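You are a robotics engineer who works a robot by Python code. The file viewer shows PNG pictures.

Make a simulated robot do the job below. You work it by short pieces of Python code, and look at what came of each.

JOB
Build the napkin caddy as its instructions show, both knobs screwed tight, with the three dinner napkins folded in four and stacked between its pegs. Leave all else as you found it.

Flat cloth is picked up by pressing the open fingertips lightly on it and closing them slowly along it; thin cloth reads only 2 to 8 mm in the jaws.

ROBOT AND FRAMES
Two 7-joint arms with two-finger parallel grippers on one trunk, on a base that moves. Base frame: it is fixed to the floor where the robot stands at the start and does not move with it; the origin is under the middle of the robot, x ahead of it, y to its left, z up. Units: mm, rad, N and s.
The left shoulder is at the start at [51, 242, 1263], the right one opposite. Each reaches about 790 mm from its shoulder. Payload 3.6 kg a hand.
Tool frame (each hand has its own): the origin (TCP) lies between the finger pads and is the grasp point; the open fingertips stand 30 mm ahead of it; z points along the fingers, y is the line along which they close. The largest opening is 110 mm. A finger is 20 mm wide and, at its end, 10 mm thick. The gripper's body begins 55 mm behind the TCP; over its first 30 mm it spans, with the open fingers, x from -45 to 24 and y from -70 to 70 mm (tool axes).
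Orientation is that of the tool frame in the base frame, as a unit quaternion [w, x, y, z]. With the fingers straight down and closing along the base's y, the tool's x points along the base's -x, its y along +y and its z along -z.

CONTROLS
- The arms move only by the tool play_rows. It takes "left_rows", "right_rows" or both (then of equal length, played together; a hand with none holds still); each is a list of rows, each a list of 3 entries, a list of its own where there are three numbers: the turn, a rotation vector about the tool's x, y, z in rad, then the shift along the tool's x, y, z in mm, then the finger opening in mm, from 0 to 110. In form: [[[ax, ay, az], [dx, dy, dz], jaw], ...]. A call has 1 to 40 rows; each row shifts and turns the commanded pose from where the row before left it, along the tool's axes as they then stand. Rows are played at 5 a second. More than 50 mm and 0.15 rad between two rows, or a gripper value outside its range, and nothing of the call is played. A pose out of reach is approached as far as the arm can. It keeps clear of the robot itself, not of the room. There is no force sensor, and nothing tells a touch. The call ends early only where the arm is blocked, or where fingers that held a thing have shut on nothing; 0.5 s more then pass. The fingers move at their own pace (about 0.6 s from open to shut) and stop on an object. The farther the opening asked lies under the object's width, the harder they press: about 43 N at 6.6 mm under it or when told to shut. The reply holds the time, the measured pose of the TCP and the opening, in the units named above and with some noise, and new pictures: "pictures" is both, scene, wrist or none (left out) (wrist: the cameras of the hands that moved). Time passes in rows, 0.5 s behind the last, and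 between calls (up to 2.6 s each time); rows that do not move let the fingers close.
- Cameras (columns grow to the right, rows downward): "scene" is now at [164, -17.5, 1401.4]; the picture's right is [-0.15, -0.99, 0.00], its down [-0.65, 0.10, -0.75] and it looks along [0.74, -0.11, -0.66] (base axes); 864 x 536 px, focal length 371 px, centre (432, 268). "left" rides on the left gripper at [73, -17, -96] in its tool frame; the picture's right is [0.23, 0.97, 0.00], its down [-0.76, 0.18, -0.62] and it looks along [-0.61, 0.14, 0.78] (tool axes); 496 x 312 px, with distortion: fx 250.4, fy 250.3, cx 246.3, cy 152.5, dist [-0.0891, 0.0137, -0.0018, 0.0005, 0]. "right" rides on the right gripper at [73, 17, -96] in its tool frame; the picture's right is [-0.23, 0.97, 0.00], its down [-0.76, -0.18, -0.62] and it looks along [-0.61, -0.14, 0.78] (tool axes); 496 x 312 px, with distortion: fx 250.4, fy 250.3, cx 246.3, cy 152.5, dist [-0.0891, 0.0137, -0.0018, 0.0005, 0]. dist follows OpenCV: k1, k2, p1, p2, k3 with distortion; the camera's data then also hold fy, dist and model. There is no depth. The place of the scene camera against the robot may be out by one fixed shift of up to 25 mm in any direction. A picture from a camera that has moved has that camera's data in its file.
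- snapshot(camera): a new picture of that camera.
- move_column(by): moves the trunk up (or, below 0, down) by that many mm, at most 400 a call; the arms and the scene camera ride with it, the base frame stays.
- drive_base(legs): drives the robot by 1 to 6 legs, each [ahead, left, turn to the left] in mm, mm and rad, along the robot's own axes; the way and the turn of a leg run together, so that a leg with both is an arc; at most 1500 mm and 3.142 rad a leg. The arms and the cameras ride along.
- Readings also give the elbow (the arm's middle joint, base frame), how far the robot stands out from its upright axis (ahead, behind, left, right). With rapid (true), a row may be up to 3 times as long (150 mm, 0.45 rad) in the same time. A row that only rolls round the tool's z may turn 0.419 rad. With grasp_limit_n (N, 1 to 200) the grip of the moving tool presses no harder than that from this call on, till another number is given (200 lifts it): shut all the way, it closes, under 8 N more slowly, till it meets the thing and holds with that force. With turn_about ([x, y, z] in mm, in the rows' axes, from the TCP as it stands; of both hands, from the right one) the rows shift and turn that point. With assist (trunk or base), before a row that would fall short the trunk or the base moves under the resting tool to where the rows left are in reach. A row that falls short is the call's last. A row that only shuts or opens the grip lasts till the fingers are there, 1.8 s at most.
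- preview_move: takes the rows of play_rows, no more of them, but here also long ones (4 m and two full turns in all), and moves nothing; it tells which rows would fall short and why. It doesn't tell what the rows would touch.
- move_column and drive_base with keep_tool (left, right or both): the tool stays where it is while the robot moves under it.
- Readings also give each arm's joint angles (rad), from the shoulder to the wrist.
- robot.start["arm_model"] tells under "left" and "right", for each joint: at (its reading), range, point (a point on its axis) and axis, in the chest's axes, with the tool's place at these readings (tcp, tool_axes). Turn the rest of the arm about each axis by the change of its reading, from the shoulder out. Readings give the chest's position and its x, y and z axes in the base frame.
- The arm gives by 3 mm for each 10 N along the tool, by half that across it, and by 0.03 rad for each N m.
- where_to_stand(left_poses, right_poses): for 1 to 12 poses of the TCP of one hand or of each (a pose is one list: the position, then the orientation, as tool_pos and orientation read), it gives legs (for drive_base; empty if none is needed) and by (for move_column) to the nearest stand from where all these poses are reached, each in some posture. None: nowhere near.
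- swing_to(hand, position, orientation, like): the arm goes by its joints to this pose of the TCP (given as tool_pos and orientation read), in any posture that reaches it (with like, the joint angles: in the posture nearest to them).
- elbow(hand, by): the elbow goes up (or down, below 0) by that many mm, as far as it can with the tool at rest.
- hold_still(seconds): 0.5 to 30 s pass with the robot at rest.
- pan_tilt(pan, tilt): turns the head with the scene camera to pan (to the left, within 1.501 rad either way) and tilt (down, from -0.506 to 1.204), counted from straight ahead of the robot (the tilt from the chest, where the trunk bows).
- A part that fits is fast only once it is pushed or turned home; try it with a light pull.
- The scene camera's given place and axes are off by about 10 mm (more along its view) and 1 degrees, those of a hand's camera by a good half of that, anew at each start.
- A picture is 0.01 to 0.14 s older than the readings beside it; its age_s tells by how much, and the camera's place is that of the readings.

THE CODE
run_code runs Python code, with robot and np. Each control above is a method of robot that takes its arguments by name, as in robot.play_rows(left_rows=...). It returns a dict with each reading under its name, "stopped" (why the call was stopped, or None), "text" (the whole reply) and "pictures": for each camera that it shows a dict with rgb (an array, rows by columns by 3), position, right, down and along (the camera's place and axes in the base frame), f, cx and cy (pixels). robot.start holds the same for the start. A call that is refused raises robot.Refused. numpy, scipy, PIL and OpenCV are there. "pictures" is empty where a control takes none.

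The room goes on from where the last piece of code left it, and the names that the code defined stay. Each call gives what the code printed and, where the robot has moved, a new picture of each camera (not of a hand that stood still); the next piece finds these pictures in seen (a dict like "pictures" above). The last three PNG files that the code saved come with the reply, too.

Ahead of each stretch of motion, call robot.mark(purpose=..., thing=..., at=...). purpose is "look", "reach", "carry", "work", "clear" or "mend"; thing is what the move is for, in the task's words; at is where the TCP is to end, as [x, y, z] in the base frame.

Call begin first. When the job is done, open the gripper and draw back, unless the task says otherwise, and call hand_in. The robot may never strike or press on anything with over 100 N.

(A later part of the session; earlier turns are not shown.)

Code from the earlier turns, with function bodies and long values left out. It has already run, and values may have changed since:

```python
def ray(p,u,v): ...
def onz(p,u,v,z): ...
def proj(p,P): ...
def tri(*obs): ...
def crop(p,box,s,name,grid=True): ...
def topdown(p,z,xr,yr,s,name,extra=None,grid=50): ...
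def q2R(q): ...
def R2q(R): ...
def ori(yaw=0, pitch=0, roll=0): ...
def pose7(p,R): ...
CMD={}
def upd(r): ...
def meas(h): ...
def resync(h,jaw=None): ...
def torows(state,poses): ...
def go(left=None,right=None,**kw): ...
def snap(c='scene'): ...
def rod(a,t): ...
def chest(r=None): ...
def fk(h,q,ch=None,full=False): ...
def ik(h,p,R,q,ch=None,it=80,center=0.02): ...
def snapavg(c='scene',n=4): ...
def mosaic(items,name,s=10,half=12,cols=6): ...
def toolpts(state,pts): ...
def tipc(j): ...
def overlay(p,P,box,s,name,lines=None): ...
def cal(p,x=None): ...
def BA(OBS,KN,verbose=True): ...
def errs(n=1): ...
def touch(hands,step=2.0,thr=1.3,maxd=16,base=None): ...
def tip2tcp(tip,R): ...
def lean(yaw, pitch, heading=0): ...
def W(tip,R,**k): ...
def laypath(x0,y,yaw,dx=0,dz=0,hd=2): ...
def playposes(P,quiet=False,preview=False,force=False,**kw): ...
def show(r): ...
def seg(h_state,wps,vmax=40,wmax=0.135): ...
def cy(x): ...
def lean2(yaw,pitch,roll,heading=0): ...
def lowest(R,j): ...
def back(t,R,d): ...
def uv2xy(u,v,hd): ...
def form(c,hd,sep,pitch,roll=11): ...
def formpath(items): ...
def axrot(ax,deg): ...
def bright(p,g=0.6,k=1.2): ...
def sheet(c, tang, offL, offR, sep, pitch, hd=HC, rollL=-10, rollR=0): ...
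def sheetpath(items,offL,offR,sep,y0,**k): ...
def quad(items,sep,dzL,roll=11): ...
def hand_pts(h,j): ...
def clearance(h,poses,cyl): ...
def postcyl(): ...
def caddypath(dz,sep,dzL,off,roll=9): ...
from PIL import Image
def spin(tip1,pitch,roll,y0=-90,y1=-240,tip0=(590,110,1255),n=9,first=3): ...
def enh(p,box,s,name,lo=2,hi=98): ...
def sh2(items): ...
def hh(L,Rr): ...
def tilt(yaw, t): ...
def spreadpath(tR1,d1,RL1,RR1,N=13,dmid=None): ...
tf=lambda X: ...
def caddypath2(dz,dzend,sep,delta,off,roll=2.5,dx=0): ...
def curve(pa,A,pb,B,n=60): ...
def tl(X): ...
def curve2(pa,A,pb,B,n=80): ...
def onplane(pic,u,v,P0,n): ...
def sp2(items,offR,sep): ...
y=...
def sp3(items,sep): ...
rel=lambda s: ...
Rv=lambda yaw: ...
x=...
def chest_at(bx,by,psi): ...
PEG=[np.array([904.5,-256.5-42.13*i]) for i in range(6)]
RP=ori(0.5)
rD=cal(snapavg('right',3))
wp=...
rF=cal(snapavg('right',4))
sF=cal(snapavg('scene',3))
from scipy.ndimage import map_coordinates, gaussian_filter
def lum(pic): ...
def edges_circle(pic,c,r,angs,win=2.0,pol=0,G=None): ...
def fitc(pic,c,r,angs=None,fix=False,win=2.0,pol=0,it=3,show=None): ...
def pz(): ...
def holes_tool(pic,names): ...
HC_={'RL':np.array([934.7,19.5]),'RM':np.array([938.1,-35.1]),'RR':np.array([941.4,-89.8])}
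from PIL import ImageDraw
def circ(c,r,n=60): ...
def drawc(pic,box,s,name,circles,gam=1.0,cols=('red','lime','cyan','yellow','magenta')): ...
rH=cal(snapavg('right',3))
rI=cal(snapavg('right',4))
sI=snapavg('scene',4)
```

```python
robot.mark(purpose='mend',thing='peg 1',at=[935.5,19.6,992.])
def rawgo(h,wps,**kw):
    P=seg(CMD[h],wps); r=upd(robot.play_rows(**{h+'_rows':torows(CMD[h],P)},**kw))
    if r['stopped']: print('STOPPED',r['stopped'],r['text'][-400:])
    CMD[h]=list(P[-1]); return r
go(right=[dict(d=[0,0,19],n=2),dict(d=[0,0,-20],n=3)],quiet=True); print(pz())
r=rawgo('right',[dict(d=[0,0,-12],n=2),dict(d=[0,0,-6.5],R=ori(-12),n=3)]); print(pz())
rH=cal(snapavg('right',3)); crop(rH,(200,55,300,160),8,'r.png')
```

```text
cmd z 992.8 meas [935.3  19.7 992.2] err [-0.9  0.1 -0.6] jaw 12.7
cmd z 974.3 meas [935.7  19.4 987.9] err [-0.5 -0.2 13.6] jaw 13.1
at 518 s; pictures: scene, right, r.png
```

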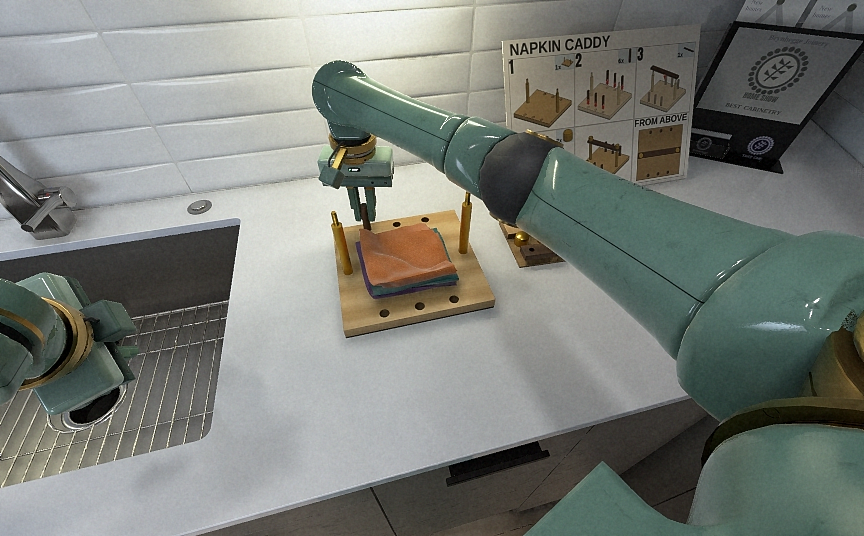

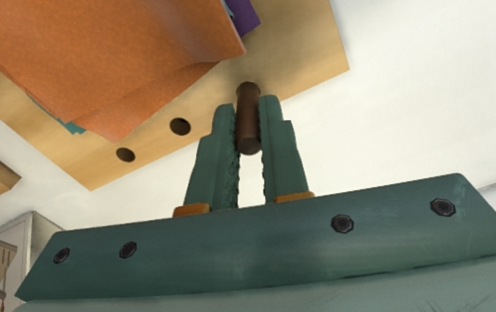

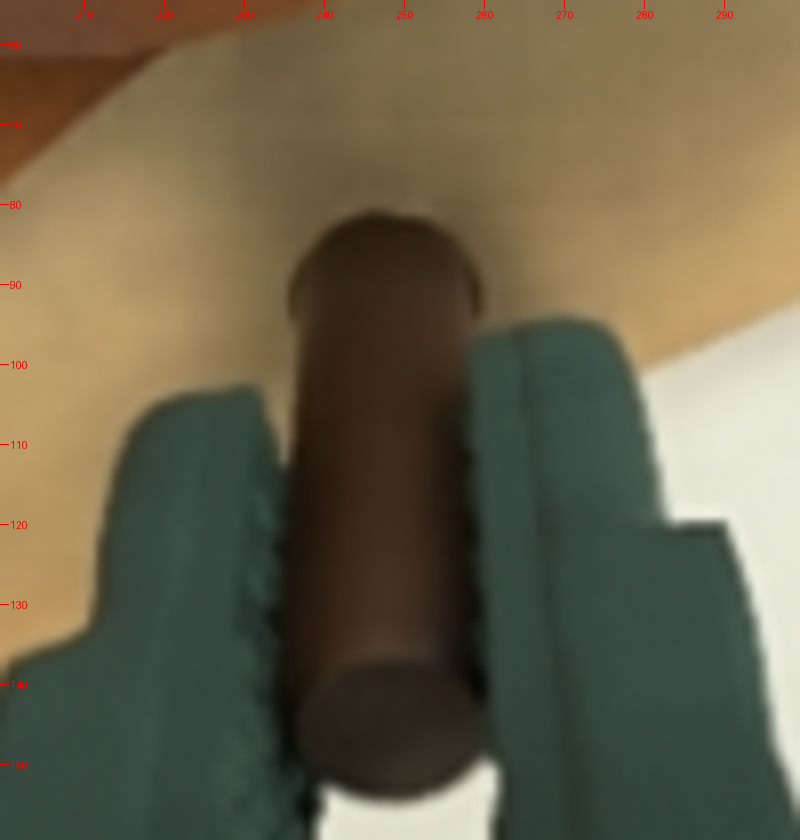

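```python
robot.mark(purpose='work',thing='peg 1',at=[935.5,19.6,990.])
rawgo('right',[dict(d=[0,0,13.8],n=3)]); print(pz())
rH=cal(snapavg('right',4))
for i in range(2):
    rawgo('right',[dict(d=[0,0,1.0],n=1)]); print(pz())
rI=cal(snapavg('right',4))
print('pressed',holes_tool(rH,['RM','RR']),'now',holes_tool(rI,['RM','RR']))
print('before',[proj(rH,[*HC_[n],932]).ravel().round(2) for n in('RM','RR')],'if loose',[proj(rI,[*HC_[n],932]).ravel().round(2) for n in('RM','RR')])
```

```text
cmd z 988.1 meas [935.8  19.4 988.2] err [-0.4 -0.2  0.1] jaw 12.9
cmd z 989.1 meas [935.8  19.3 988.2] err [-0.4 -0.3 -0.9] jaw 12.9
cmd z 990.1 meas [935.8  19.1 990. ] err [-0.4 -0.5 -0.1] jaw 12.9
pressed {'RM': array([180.04, 126.68]), 'RR': array([125.56, 154.98])} now {'RM': array([181.16, 125.26]), 'RR': array([126.87, 153.59])}
before [array([180.34, 127.22]), array([125.85, 155.37])] if loose [array([181.43, 125.69]), array([127.19, 153.85])]
at 521 s; pictures: scene
```

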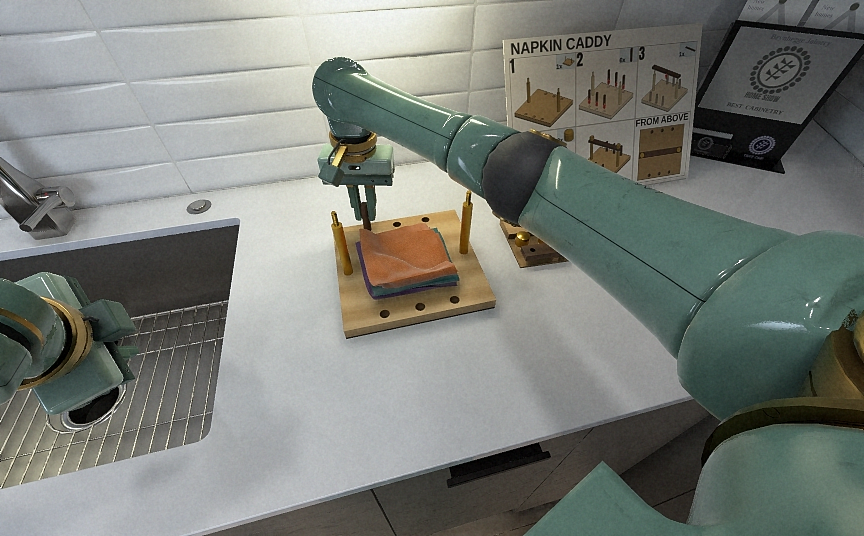

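```python
robot.mark(purpose='work',thing='peg 1',at=[935.5,19.5,988.])
go(right=[dict(d=[0,0,19],R=ori(-5),n=2),dict(d=[0,0,-20],R=ori(0.5),n=3),dict(d=[0,0,-8],n=2)],quiet=True); print(pz())
go(right=[dict(d=[0,0,6],n=1),dict(d=[0,0,1],j=22,n=2),dict(d=[0,0,40],j=22,n=2),dict(d=[0,0,0.5],j=0,n=1)],quiet=True); print(pz())
rJ=cal(snapavg('right',3)); crop(rJ,(200,45,300,150),8,'r.png')
sJ=cal(snapavg('scene',3)); crop(sJ,(340,170,400,245),12,'s2.png')
```

```text
cmd z 981.1 meas [935.7  19.8 987.8] err [-0.5  0.2  6.7] jaw 12.9
cmd z 1028.6 meas [ 936.    19.4 1028.1] err [-0.2 -0.2 -0.5] jaw 0.0
at 525 s; pictures: scene, right, r.png, s2.png
```

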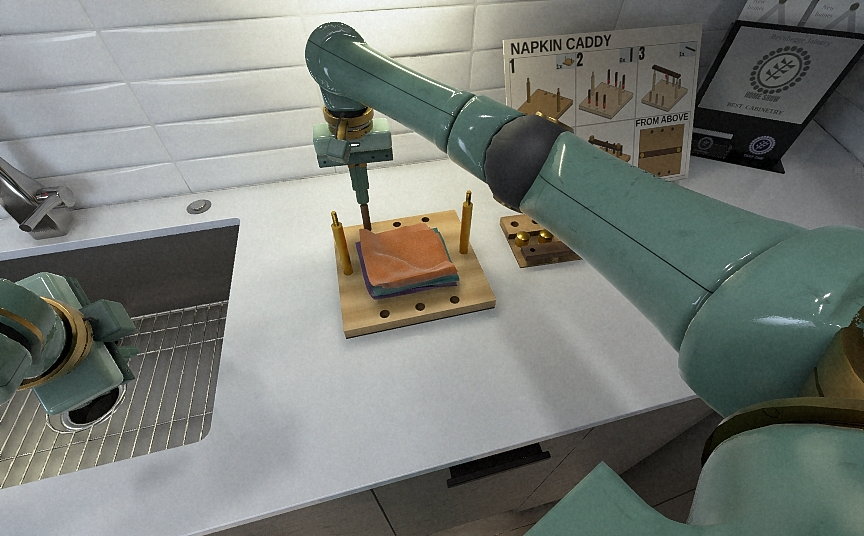

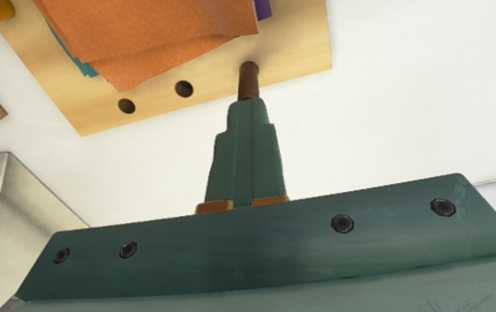

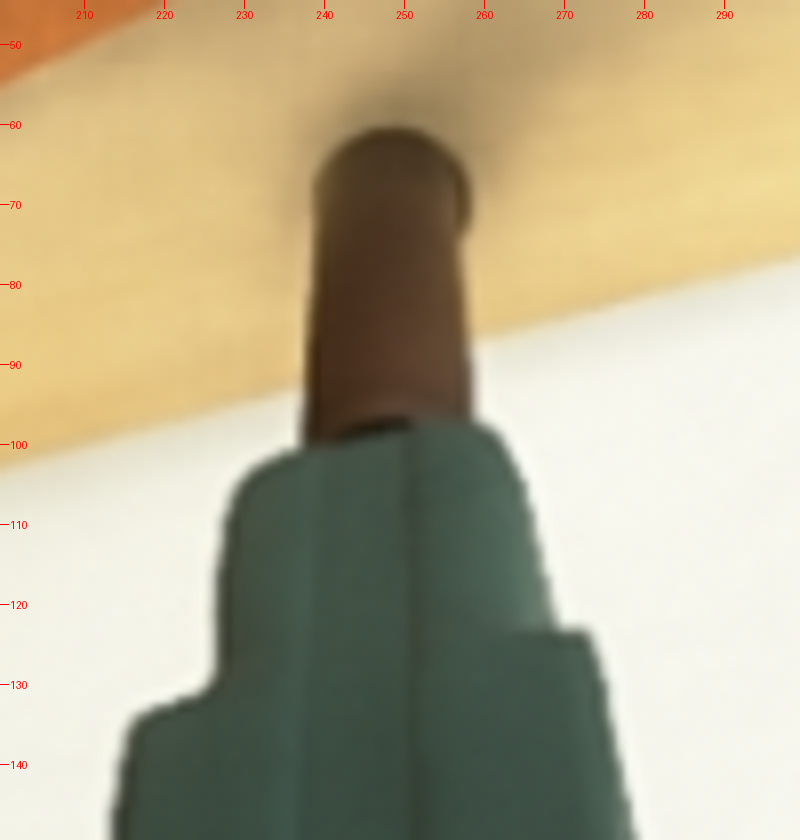

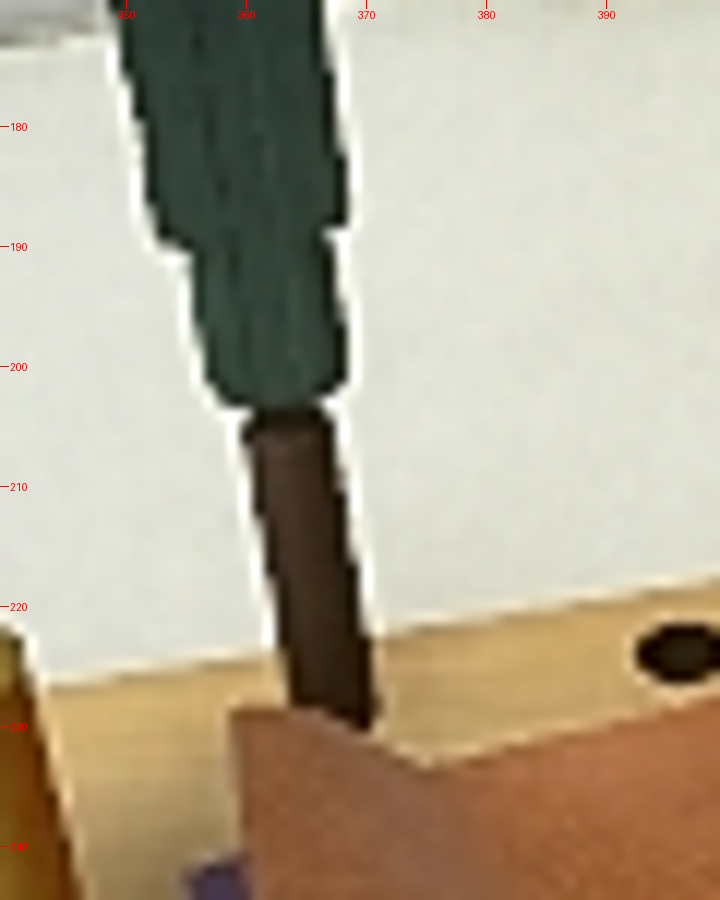

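```python
robot.mark(purpose='work',thing='peg 1',at=[935.5,19.5,1019.])
rawgo('right',[dict(p=[935.7,19.4,1015.5],n=3)]); print(pz())
zc=meas('right')[0][2]
if errs()['right'][2]>1.5:
    rawgo('right',[dict(p=[935.7,19.4,zc-20],n=4)]); print(pz())
    rK=cal(snapavg('right',2)); crop(rK,(200,45,300,150),8,'r.png')
    rawgo('right',[dict(p=[935.7,19.4,zc-4],n=3)]); print(pz())
```

```text
cmd z 1015.5 meas [ 934.9   19.7 1020.4] err [-0.8  0.3  4.9] jaw 0.0
cmd z 1000.4 meas [ 934.8   19.8 1020.2] err [-0.9  0.4 19.8] jaw 0.0
cmd z 1016.4 meas [ 935.1   19.9 1020.4] err [-0.6  0.5  4. ] jaw 0.0
at 527 s; pictures: scene, right, r.png
```

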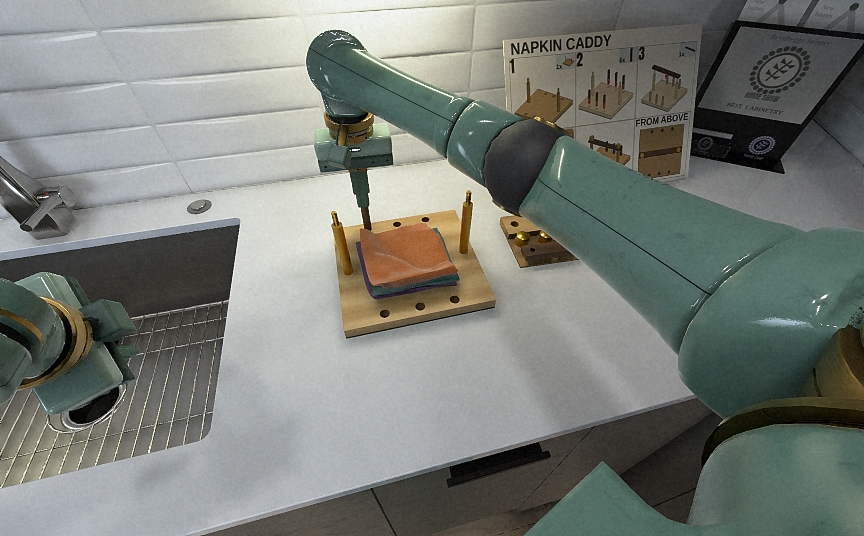

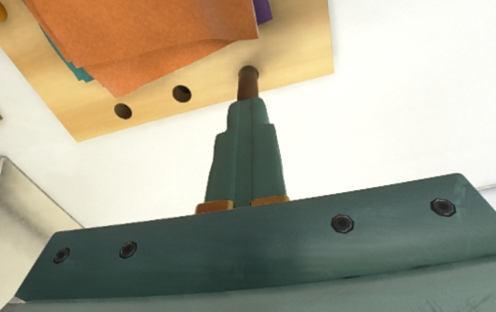

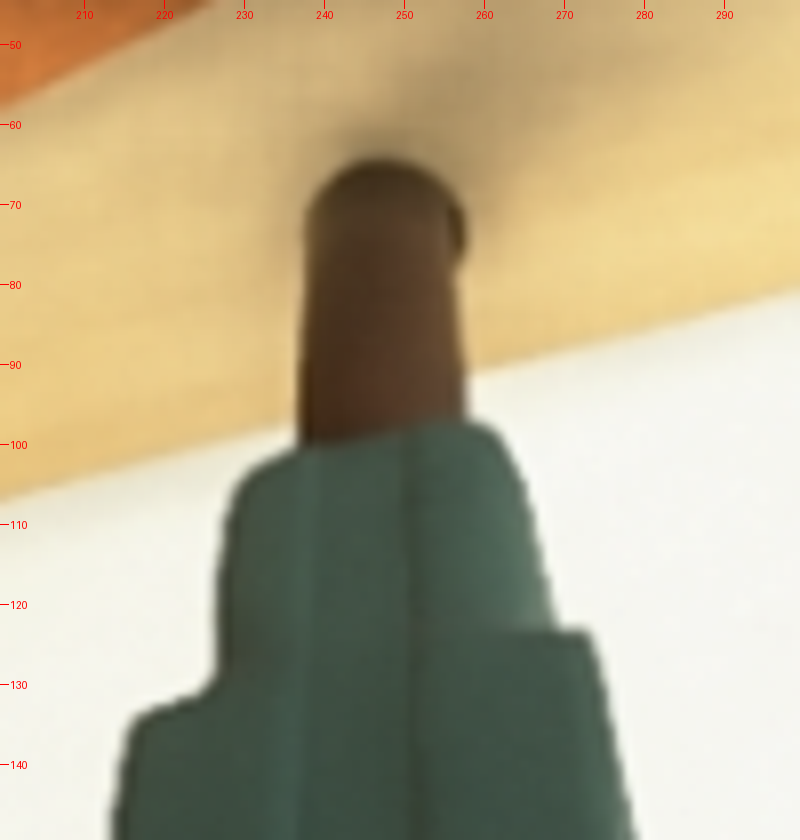

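```python
def peg_in_view(pic,z=None):
    # centre of the peg's flat top between the open or shut fingers, in the tool frame
    st=pic['state']['right']; z=986.5 if z is None else z
    c0=toolpts(st,[(0,0,0)])[0]; c0[2]=z-0.7
    c,r_,s=fitc(pic,c0,6.8,np.arange(-75,76,8),fix=True,win=3.0,pol=1)
    return c,st[1].inv().apply(c-st[0]).round(2),s
def topeg(i,via):
    x,y=PEG[i]+[0.4,1.3]
    robot.mark(purpose='reach',thing='peg %d'%(i+1),at=[float(x),float(y),994.])
    wp=via+[dict(p=[x+1,y+4,1042],R=RP,j=25,n=2),dict(p=[x,y,1024],n=2),dict(p=[x,y,994.2],n=3)]
    print(clearance('right',seg(CMD['right'],wp),postcyl()))
    go(right=wp,quiet=True); print(pz())
    pic=cal(snapavg('right',3)); print(peg_in_view(pic)); return pic
print(peg_in_view(rD))
pic=topeg(1,[dict(p=[936,18,1036],j=8,n=2),dict(p=[940,-40,1052],j=22,n=2),dict(p=[938,-150,1055],j=25,n=3),dict(p=[915,-260,1050],n=3)])
crop(pic,(190,60,310,170),7,'r.png')
```

```text
(array([ 905.04, -255.4 ,  985.8 ]), array([-1.  ,  1.73,  8.19]), 0.08)
(np.float64(54.2), 0, [836.0, 55.0])
cmd z 994.2 meas [ 903.9 -298.2  993.5] err [-1.   -0.87 -0.7 ] jaw 25.1
(array([ 905.78, -297.33,  985.8 ]), array([-1.92,  0.85,  7.69]), 1.26)
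at 531 s; pictures: scene, right, r.png
```

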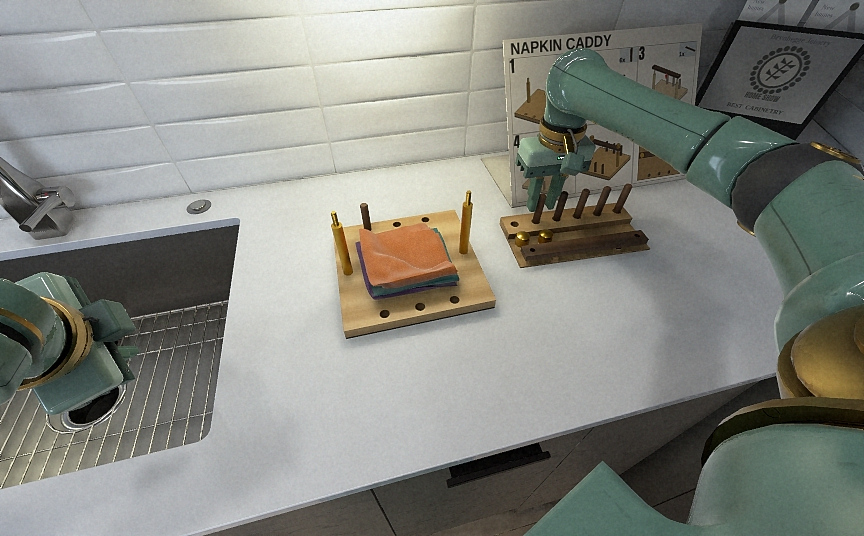

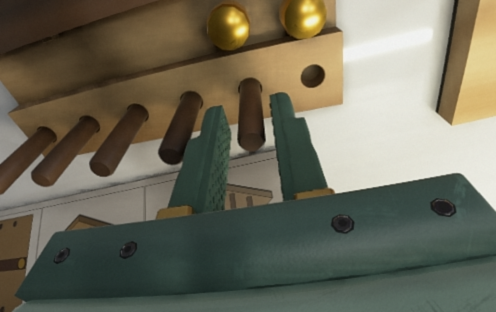

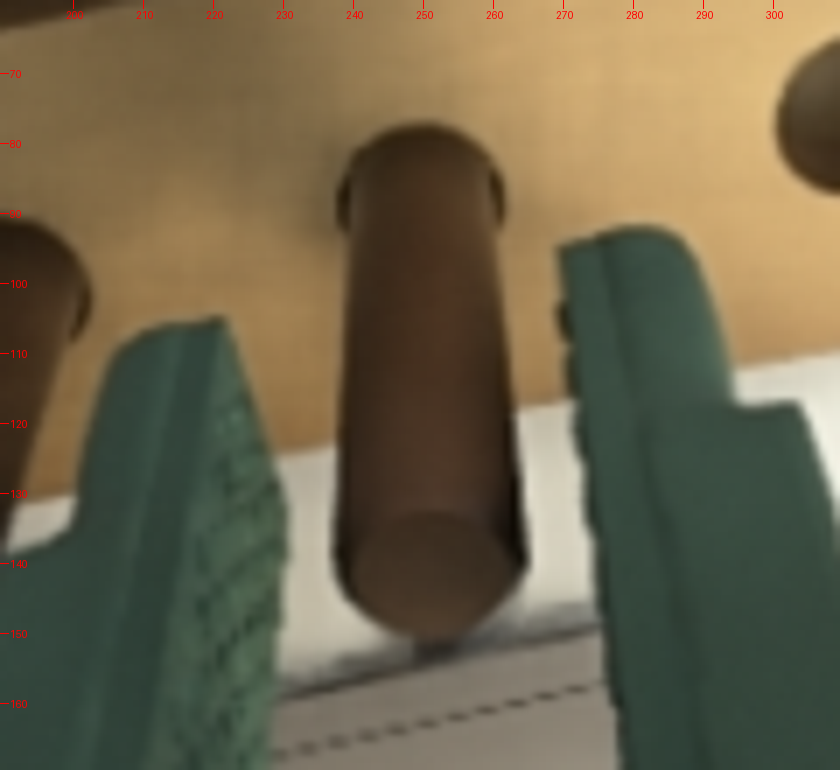

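```python
def measure_fit(name,zgrasp,pic=None):
    pic=cal(snapavg('right',4)) if pic is None else pic; st=pic['state']['right']; sh=[]
    h=fitc(pic,[*HC_[name],932],7.55,np.arange(96,265,8),fix=True,win=3.0,pol=1,it=2); h=fitc(pic,h[0],7.55,np.arange(96,265,8),fix=True,win=1.2,pol=1,show=sh)
    c0=toolpts(st,[(0.8,-0.2,76+zgrasp-993.8)])[0]
    b=fitc(pic,c0,7,np.arange(132,229,6),fix=True,win=2.0,pol=-1,it=2); b=fitc(pic,b[0],7,np.arange(132,229,6),fix=True,win=1.0,pol=-1,show=sh)
    overlay(pic,np.vstack(sh),(220,50,280,110),12,'r.png')
    print('hole',h,'peg',b,'tool',st[1].inv().apply(b[0]-st[0]).round(2),'corr',(h[0]-b[0])[:2]); return (h[0]-b[0])[:2],pic
print(measure_fit('RL',993.8,rF)[0])
robot.mark(purpose='reach',thing='peg 2',at=[905.,-297.,994.])
go(right=[dict(d=[0.9,1.2,0],j=18,n=1),dict(j=0,n=1)],quiet=True); print(pz()); zg=meas('right')[0][2]
x,y=HC_['RM']+[1.4,0.1]
wp=[dict(d=[0,0,8],n=1),dict(d=[0,0,24],n=1),dict(p=[920,-250,1050],n=2),dict(p=[940,-140,1058],n=3),dict(p=[941,-62,1052],n=3),dict(p=[x,y-3,1038],n=2),dict(p=[x,y,1024],n=2)]
robot.mark(purpose='carry',thing='peg 2',at=[float(x),float(y),992.])
go(right=wp,quiet=True); print(pz())
corr,pic=measure_fit('RM',zg)
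```

```text
code232:16: RuntimeWarning: invalid value encountered in scalar divide
  t=(w[lo:hi+1]*s[lo:hi+1]).sum()/w[lo:hi+1].sum(); out.append((np.array(c)+(r+t)*np.array([np.cos(a),np.sin(a),0]),g[i]))
Traceback (most recent call last):
  File "code245", line 9, in <module>
    print(measure_fit('RL',993.8,rF)[0])
          ~~~~~~~~~~~^^^^^^^^^^^^^^^
  File "code245", line 6, in measure_fit
    b=fitc(pic,c0,7,np.arange(132,229,6),fix=True,win=2.0,pol=-1,it=2); b=fitc(pic,b[0],7,np.arange(132,229,6),fix=True,win=1.0,pol=-1,show=sh)
                                                                          ~~~~^^^^^^^^^^^^^^^^^^^^^^^^^^^^^^^^^^^^^^^^^^^^^^^^^^^^^^^^^^^^^^^^^
  File "code232", line 23, in fitc
    s=least_squares(f,np.r_[c[:2],r][:2 if fix else 3],loss='soft_l1',f_scale=0.15); c[:2]=s.x[:2]; r=r if fix else s.x[2]
ValueError: Residuals are not finite in the initial point.
at 531 s; pictures: none, as the robot has not moved
```

```python
def edges_circle(pic,c,r,angs,win=2.0,pol=0,G=None):
    G=lum(pic) if G is None else G; out=[]; s=np.linspace(-win,win,41)
    for a in np.radians(angs):
        P=np.array(c)+np.outer(r+s,[np.cos(a),np.sin(a),0]); uv=proj(pic,P)
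        v=map_coordinates(G,[uv[:,1],uv[:,0]],order=3,mode='nearest'); g=np.gradient(v)
        g=np.abs(g) if pol==0 else g*pol
        i=int(np.argmax(g))
        if g[i]<=1e-5: continue
        w=np.clip(g-0.5*g[i],0,None); lo=i;hi=i
        while lo>0 and w[lo-1]>0: lo-=1
        while hi<40 and w[hi+1]>0: hi+=1
        t=(w[lo:hi+1]*s[lo:hi+1]).sum()/w[lo:hi+1].sum(); out.append((np.array(c)+(r+t)*np.array([np.cos(a),np.sin(a),0]),g[i]))
    return np.array([o[0] for o in out]),np.array([o[1] for o in out])
def measure_fit(name,zgrasp,pic=None):
    pic=cal(snapavg('right',4)) if pic is None else pic; st=pic['state']['right']; sh=[]
    h=fitc(pic,[*HC_[name],932],7.55,np.arange(96,265,8),fix=True,win=3.0,pol=1,it=2); h=fitc(pic,h[0],7.55,np.arange(96,265,8),fix=True,win=1.2,pol=1,show=sh)
    c0=toolpts(st,[(0.8,-0.2,76+zgrasp-993.8)])[0]
    b=fitc(pic,c0,7,np.arange(144,217,4),fix=True,win=1.6,pol=-1,it=2,show=sh)
    overlay(pic,np.vstack(sh),(220,50,280,110),12,'r.png')
    print('hole',h,'peg',b,'tool',st[1].inv().apply(b[0]-st[0]).round(2),'corr',(h[0]-b[0])[:2]); return (h[0]-b[0])[:2],pic
print(measure_fit('RL',993.8,rF)[0])
robot.mark(purpose='reach',thing='peg 2',at=[905.,-297.,994.])
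go(right=[dict(d=[0.9,1.2,0],j=18,n=1),dict(j=0,n=1)],quiet=True); print(pz()); zg=meas('right')[0][2]
x,y=HC_['RM']+[1.4,0.1]
wp=[dict(d=[0,0,8],n=1),dict(d=[0,0,24],n=1),dict(p=[920,-250,1050],n=2),dict(p=[940,-140,1058],n=3),dict(p=[941,-62,1052],n=3),dict(p=[x,y-3,1038],n=2),dict(p=[x,y,1026],n=2)]
robot.mark(purpose='carry',thing='peg 2',at=[float(x),float(y),992.])
go(right=wp,quiet=True); print(pz())
corr,pic=measure_fit('RM',zg)
```

```text
hole (array([934.78,  19.5 , 932.  ]), 7.55, 0.07) peg (array([933.65,  18.52, 954.  ]), 7.0, 0.12) tool [ 0.65 -0.02 76.  ] corr [1.13 0.98]
[1.13 0.98]
cmd z 994.2 meas [ 905.1 -296.5  993.6] err [-0.7  -0.37 -0.6 ] jaw 12.7
cmd z 1026.0 meas [ 938.5  -35.3 1025.4] err [-1.  -0.3 -0.6] jaw 12.7
hole (array([938.29, -35.64, 932.  ]), 7.55, 0.07) peg (array([937.85, -35.26, 949.6 ]), 7.0, 0.09) tool [ 0.5  -0.26 75.8 ] corr [ 0.44 -0.38]
at 535 s; pictures: scene, right, r.png
```

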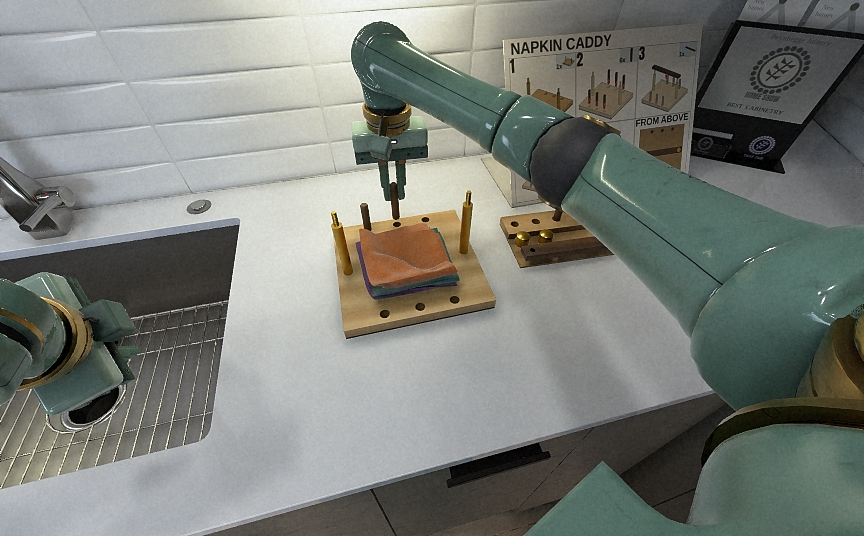

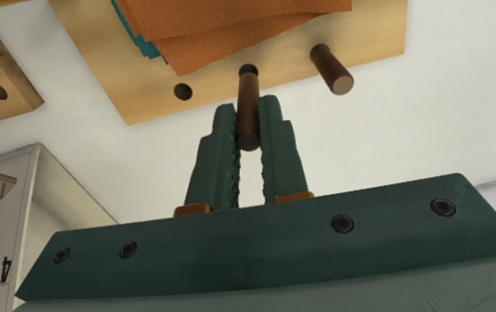

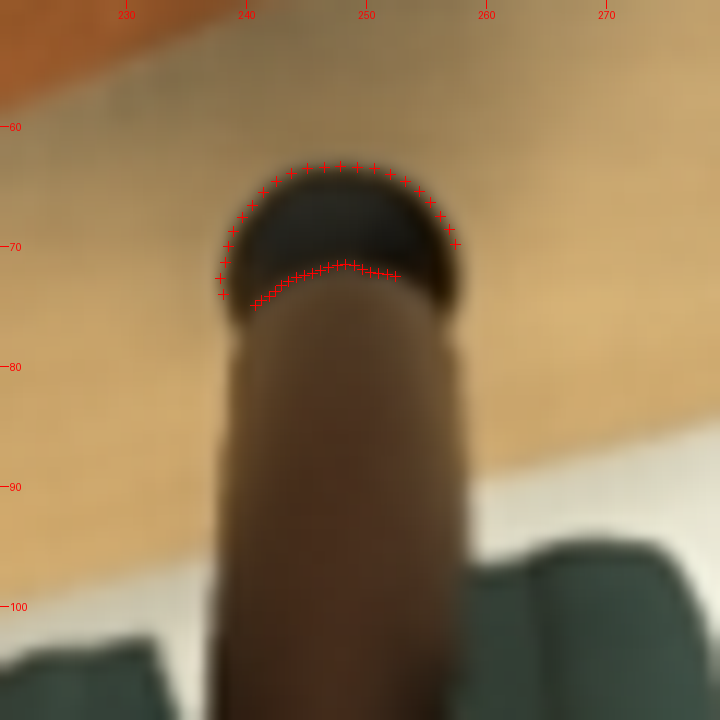

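```python
def insert(corr,i,zg):
    p=CMD['right'][0]; x,y=p[:2]+corr; zb=zg-1.8
    robot.mark(purpose='work',thing='peg %d'%i,at=[float(x),float(y),float(zb)])
    go(right=[dict(p=[x,y,zb+21],n=1),dict(p=[x,y,zb+10.5],n=2)],quiet=True); print(pz())
    if errs()['right'][2]>1.8: raise RuntimeError('blocked at the rim')
    go(right=[dict(p=[x,y,zb+1],n=1),dict(p=[x,y,zb-8],n=2)],quiet=True); print(pz())
    if abs(meas('right')[0][2]-zb)>1.8: raise RuntimeError('not at the bottom')
    robot.mark(purpose='clear',thing='peg %d'%i,at=[float(x),float(y),1036.])
    go(right=[dict(p=[x,y,zb-1],n=1),dict(d=[0,0,1],j=24,n=1),dict(p=[x,y,1034],j=25,n=2)],quiet=True)
insert(corr,2,zg)
pic=topeg(2,[dict(p=[941,-80,1052],n=2),dict(p=[936,-190,1055],n=3),dict(p=[915,-300,1050],n=3)])
crop(pic,(190,60,310,170),7,'r.png')
```

```text
cmd z 1002.3 meas [ 939.2  -35.4 1001.9] err [-0.74 -0.02 -0.4 ] jaw 12.7
cmd z 983.8 meas [938.9 -35.6 991.6] err [-1.04 -0.22  7.8 ] jaw 12.7
(np.float64(72.1), 3, [848.0, -144.0])
cmd z 994.2 meas [ 904.5 -340.3  993.4] err [-0.4  -0.84 -0.8 ] jaw 25.1
(array([ 905.86, -339.35,  985.8 ]), array([-1.4 ,  0.95,  7.59]), 0.05)
at 541 s; pictures: scene, right, r.png
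```

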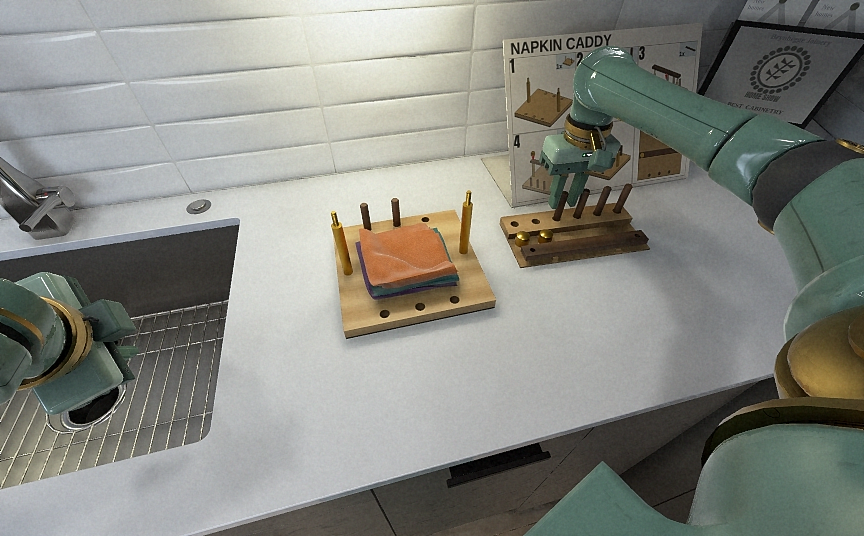

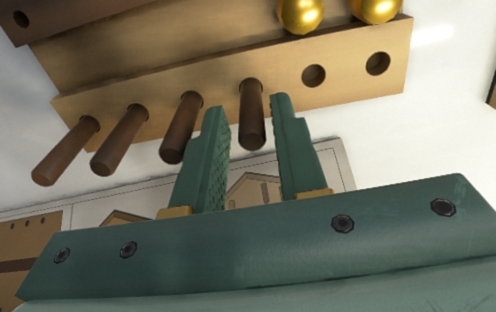

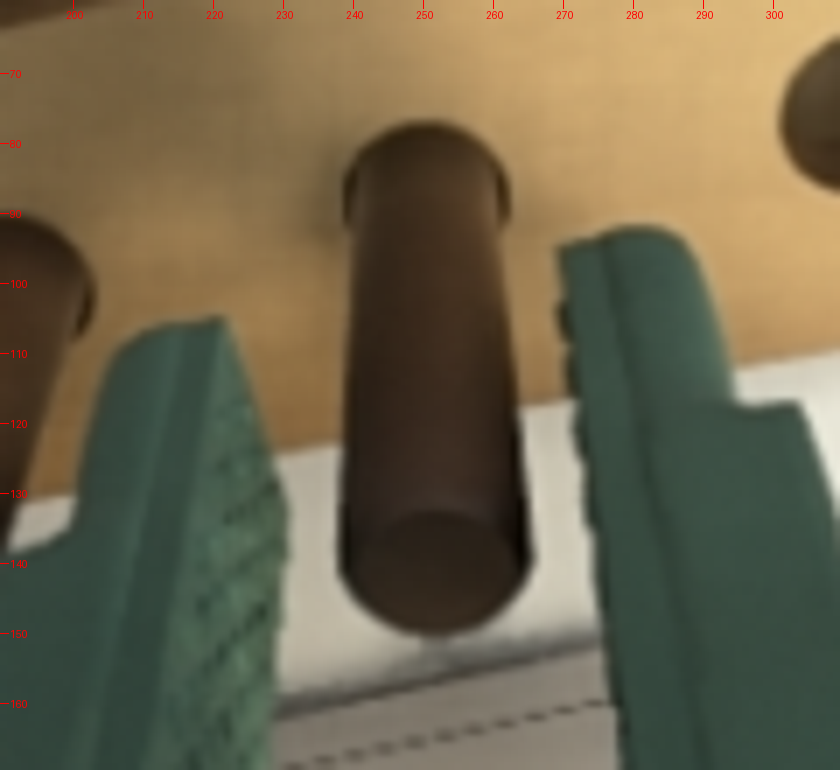

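```python
for i in range(3,6): PEG[i]=PEG[i]+[0.5,1.0]
robot.mark(purpose='reach',thing='peg 3',at=[905.,-339.,994.])
go(right=[dict(d=[0.5,1.2,0],j=18,n=1),dict(j=0,n=1)],quiet=True); print(pz()); zg=meas('right')[0][2]
x,y=HC_['RR']+[1.8,-0.2]
wp=[dict(d=[0,0,8],n=1),dict(d=[0,0,24],n=1),dict(p=[918,-295,1048],n=2),dict(p=[938,-190,1054],n=3),dict(p=[943,-118,1050],n=3),dict(p=[x,y-3,1038],n=2),dict(p=[x,y,1026],n=2)]
robot.mark(purpose='carry',thing='peg 3',at=[float(x),float(y),992.])
go(right=wp,quiet=True); print(pz())
corr,pic=measure_fit('RR',zg)
```

```text
cmd z 994.2 meas [ 904.6 -338.8  993.6] err [-0.8  -0.54 -0.6 ] jaw 12.7
cmd z 1026.0 meas [ 942.6  -90.1 1025.8] err [-0.6 -0.1 -0.2] jaw 12.7
hole (array([942.33, -90.41, 932.  ]), 7.55, 0.07) peg (array([942.53, -89.95, 950.  ]), 7.0, 0.05) tool [-0.08 -0.   75.8 ] corr [-0.2  -0.46]
at 545 s; pictures: scene, right, r.png
```

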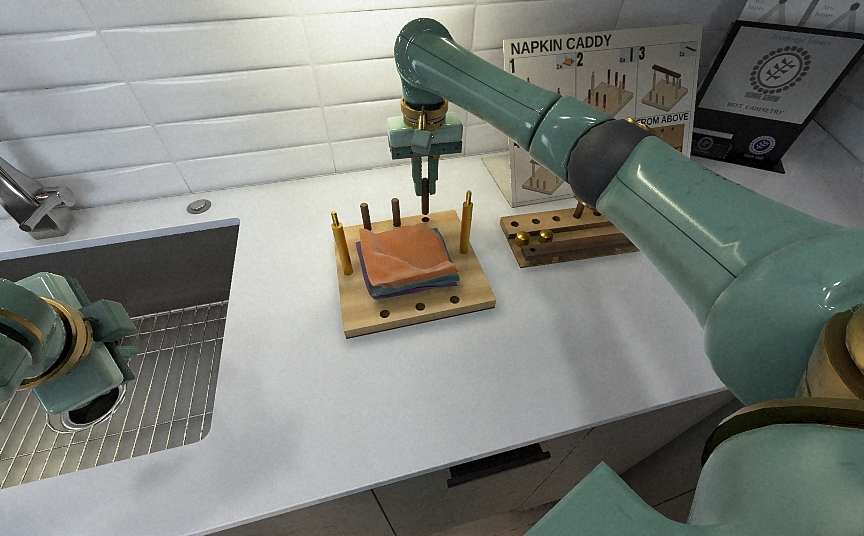

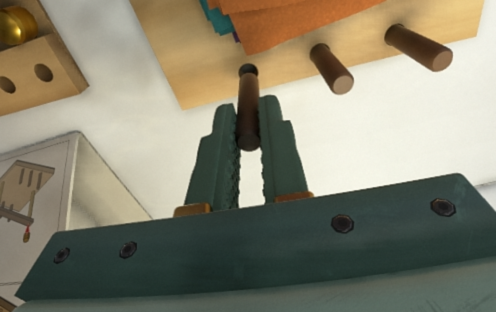

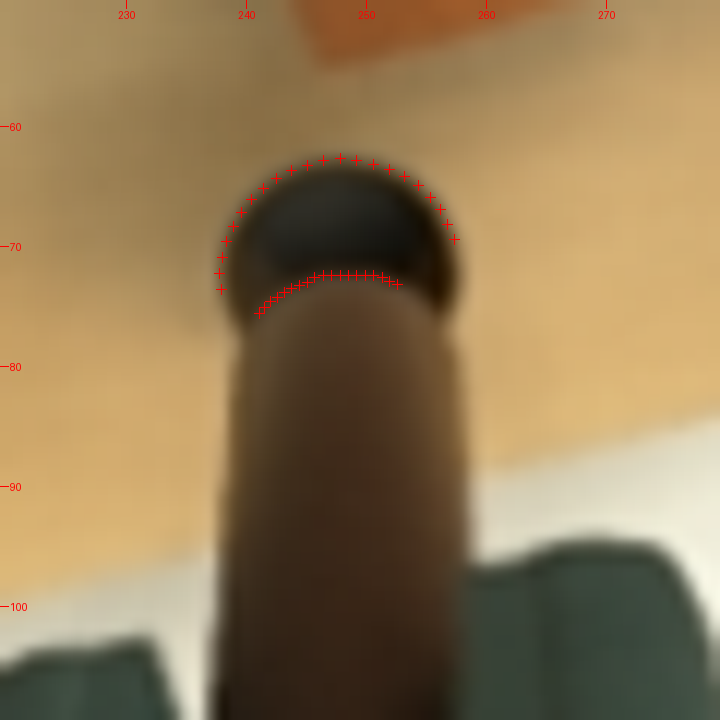

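```python
insert(corr,3,zg)
pic=topeg(3,[dict(p=[943,-135,1052],n=2),dict(p=[935,-240,1055],n=3),dict(p=[915,-342,1050],n=3)])
crop(pic,(190,60,310,170),7,'r.png')
```

```text
cmd z 1002.3 meas [ 942.7  -90.5 1001.6] err [-0.3  -0.04 -0.7 ] jaw 12.7
cmd z 983.8 meas [942.2 -90.9 992.3] err [-0.8  -0.44  8.5 ] jaw 12.7
(np.float64(74.7), 2, [848.0, -144.0])
cmd z 994.2 meas [ 904.8 -381.3  993.2] err [-0.6  -0.71 -1.  ] jaw 24.6
(array([ 906.37, -381.21,  985.8 ]), array([-1.62,  0.09,  7.39]), 0.07)
at 552 s; pictures: scene, right, r.png
```

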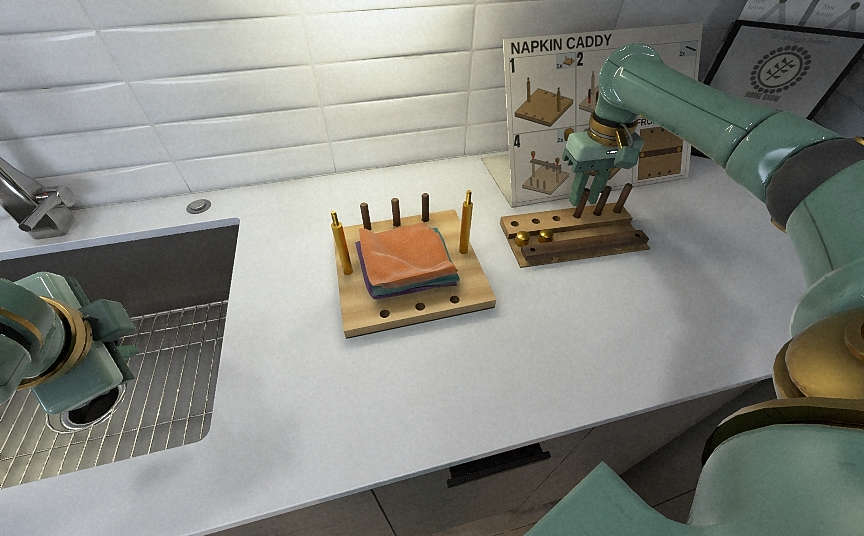

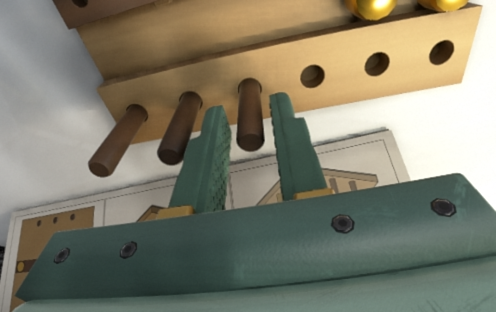

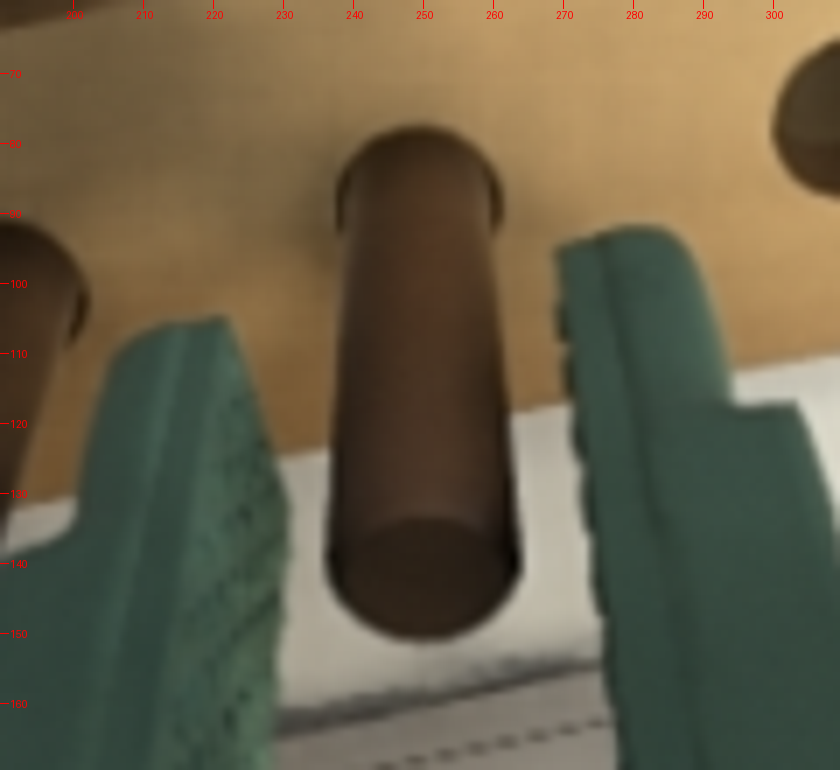

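```python
HC_.update({'FL':np.array([739.3,7.8]),'FM':np.array([742.5,-47.]),'FR':np.array([745.7,-101.7])})
robot.mark(purpose='reach',thing='peg 4',at=[905.,-381.,994.])
go(right=[dict(d=[0.7,0.4,0],j=18,n=1),dict(j=0,n=1)],quiet=True); print(pz()); zg=meas('right')[0][2]
x,y=HC_['FL']+[1.0,0]
wp=[dict(d=[0,0,8],n=1),dict(d=[0,0,24],n=1),dict(p=[872,-345,1048],n=2),dict(p=[790,-250,1056],n=3),dict(p=[748,-130,1056],n=3),dict(p=[740,-25,1050],n=3),dict(p=[x,y-3,1038],n=2),dict(p=[x,y,1026],n=2)]
print(clearance('right',seg(CMD['right'],wp),postcyl()))
robot.mark(purpose='carry',thing='peg 4',at=[float(x),float(y),992.])
go(right=wp,quiet=True); print(pz())
corr,pic=measure_fit('FL',zg)
for n in('FM','FR'): print(n,fitc(pic,[*HC_[n],932],7.55,pol=1,win=3))
```

```text
cmd z 994.2 meas [ 905.3 -380.4  994. ] err [-0.8  -0.21 -0.2 ] jaw 12.7
(np.float64(58.6), 16, [836.0, 55.0])
cmd z 1026.0 meas [ 739.2    7.2 1025.4] err [-1.1 -0.6 -0.6] jaw 12.7
hole (array([739.52,   6.48, 932.  ]), 7.55, 0.08) peg (array([738.08,   7.15, 949.2 ]), 7.0, 0.06) tool [ 1.12 -0.04 76.2 ] corr [ 1.44 -0.67]
FM (array([742.77, -48.52, 932.  ]), 7.55, 0.06)
FR (array([ 746.09, -103.51,  932.  ]), 7.61, 0.11)
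at 557 s; pictures: scene, right, r.png
```

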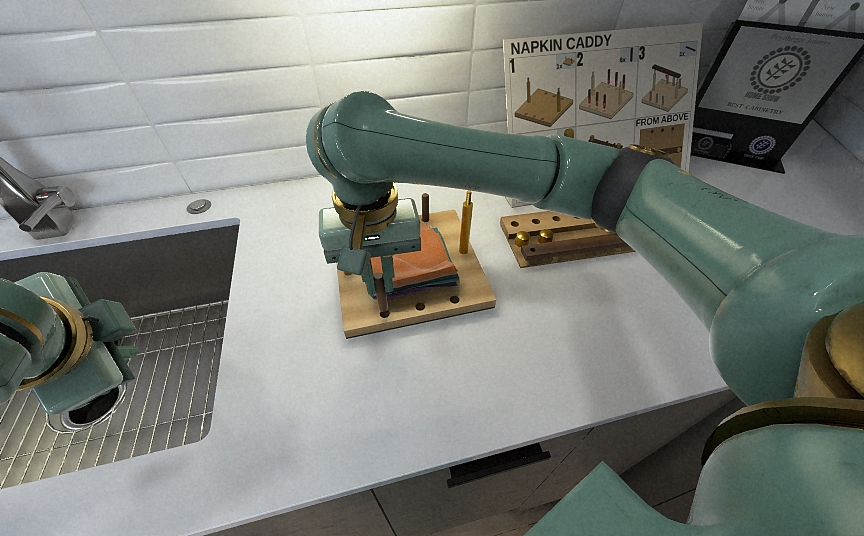

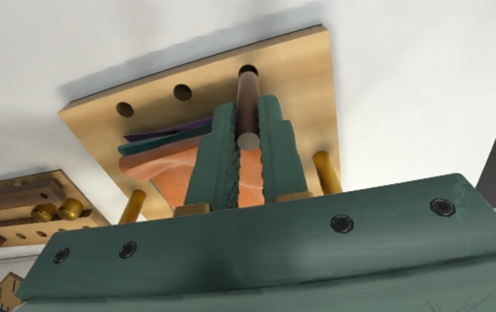

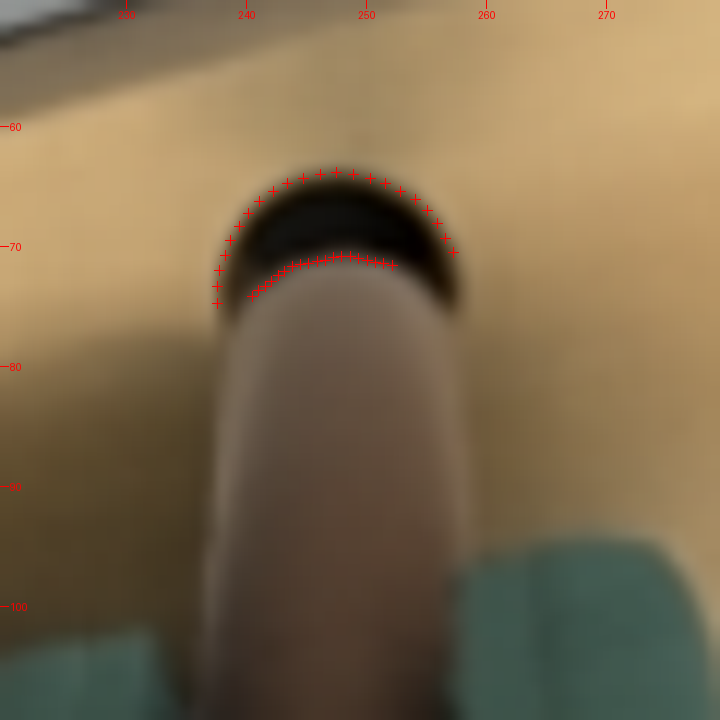

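```python
HC_.update({'FL':np.array([739.5,6.5]),'FM':np.array([742.8,-48.5]),'FR':np.array([746.1,-103.4])})
insert(corr+[-0.3,0],4,zg+0.6)
pic=topeg(4,[dict(p=[741,-40,1054],n=2),dict(p=[752,-160,1057],n=3),dict(p=[805,-285,1057],n=3),dict(p=[878,-390,1052],n=3)])
crop(pic,(190,60,310,170),7,'r.png')
```

```text
cmd z 1003.3 meas [ 740.3    6.6 1002.8] err [-1.14 -0.53 -0.5 ] jaw 12.7
cmd z 984.8 meas [740.    6.4 993.7] err [-1.44 -0.73  8.9 ] jaw 12.7
(np.float64(67.9), 5, [848.0, -144.0])
cmd z 994.2 meas [ 904.1 -423.6  993.4] err [-1.3  -0.88 -0.8 ] jaw 25.1
(array([ 906.85, -423.08,  985.8 ]), array([-2.79,  0.48,  7.59]), 0.07)
at 565 s; pictures: scene, right, r.png
```

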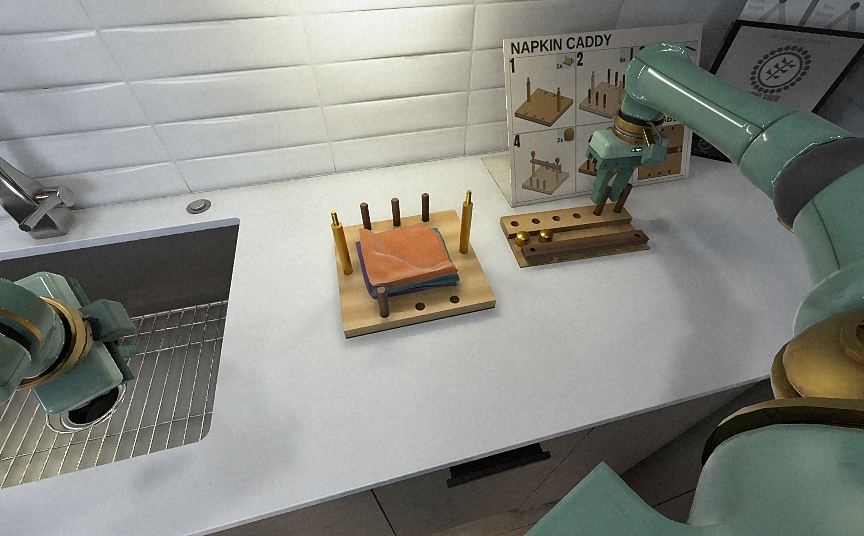

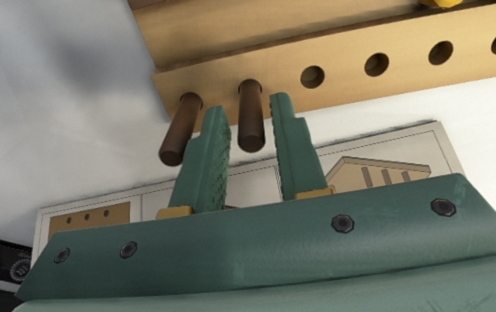

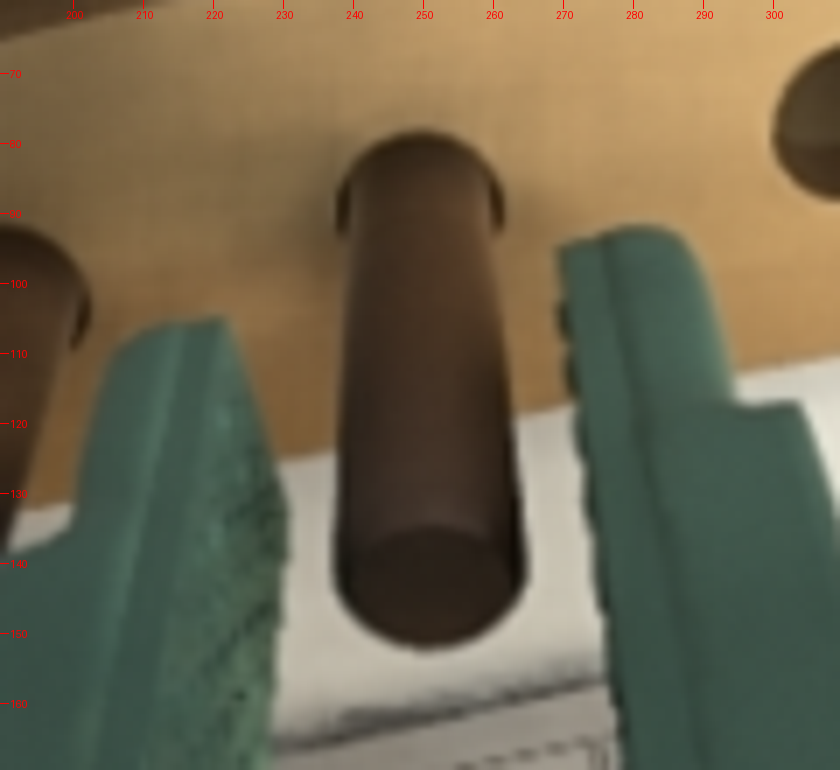

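```python
PEG[5]=PEG[5]+[1.5,0.6]
robot.mark(purpose='reach',thing='peg 5',at=[906.,-423.,994.])
go(right=[dict(d=[1.5,0.8,0],j=18,n=1),dict(j=0,n=1)],quiet=True); print(pz()); zg=meas('right')[0][2]
x,y=HC_['FM']+[1.5,0.5]
wp=[dict(d=[0,0,8],n=1),dict(d=[0,0,24],n=1),dict(p=[874,-388,1048],n=2),dict(p=[795,-290,1056],n=3),dict(p=[752,-175,1056],n=3),dict(p=[744,-80,1050],n=3),dict(p=[x,y-3,1038],n=2),dict(p=[x,y,1026],n=2)]
print(clearance('right',seg(CMD['right'],wp),postcyl()))
robot.mark(purpose='carry',thing='peg 5',at=[float(x),float(y),993.])
go(right=wp,quiet=True); print(pz())
corr,pic=measure_fit('FM',zg)
for n in('FR',): print(n,fitc(pic,[*HC_[n],932],7.55,pol=1,win=3))
```

```text
cmd z 994.2 meas [ 905.7 -423.   993.7] err [-1.2  -1.08 -0.5 ] jaw 12.7
(np.float64(75.1), 10, [848.0, -144.0])
cmd z 1026.0 meas [ 742.6  -48.1 1025.9] err [-1.7 -0.1 -0.1] jaw 12.7
hole (array([743.41, -48.41, 932.  ]), 7.55, 0.05) peg (array([742.66, -48.  , 950.  ]), 7.0, 0.04) tool [-0.06 -0.05 75.9 ] corr [ 0.75 -0.41]
FR (array([ 746.74, -103.58,  932.  ]), 7.62, 0.07)
at 569 s; pictures: scene, right, r.png
```

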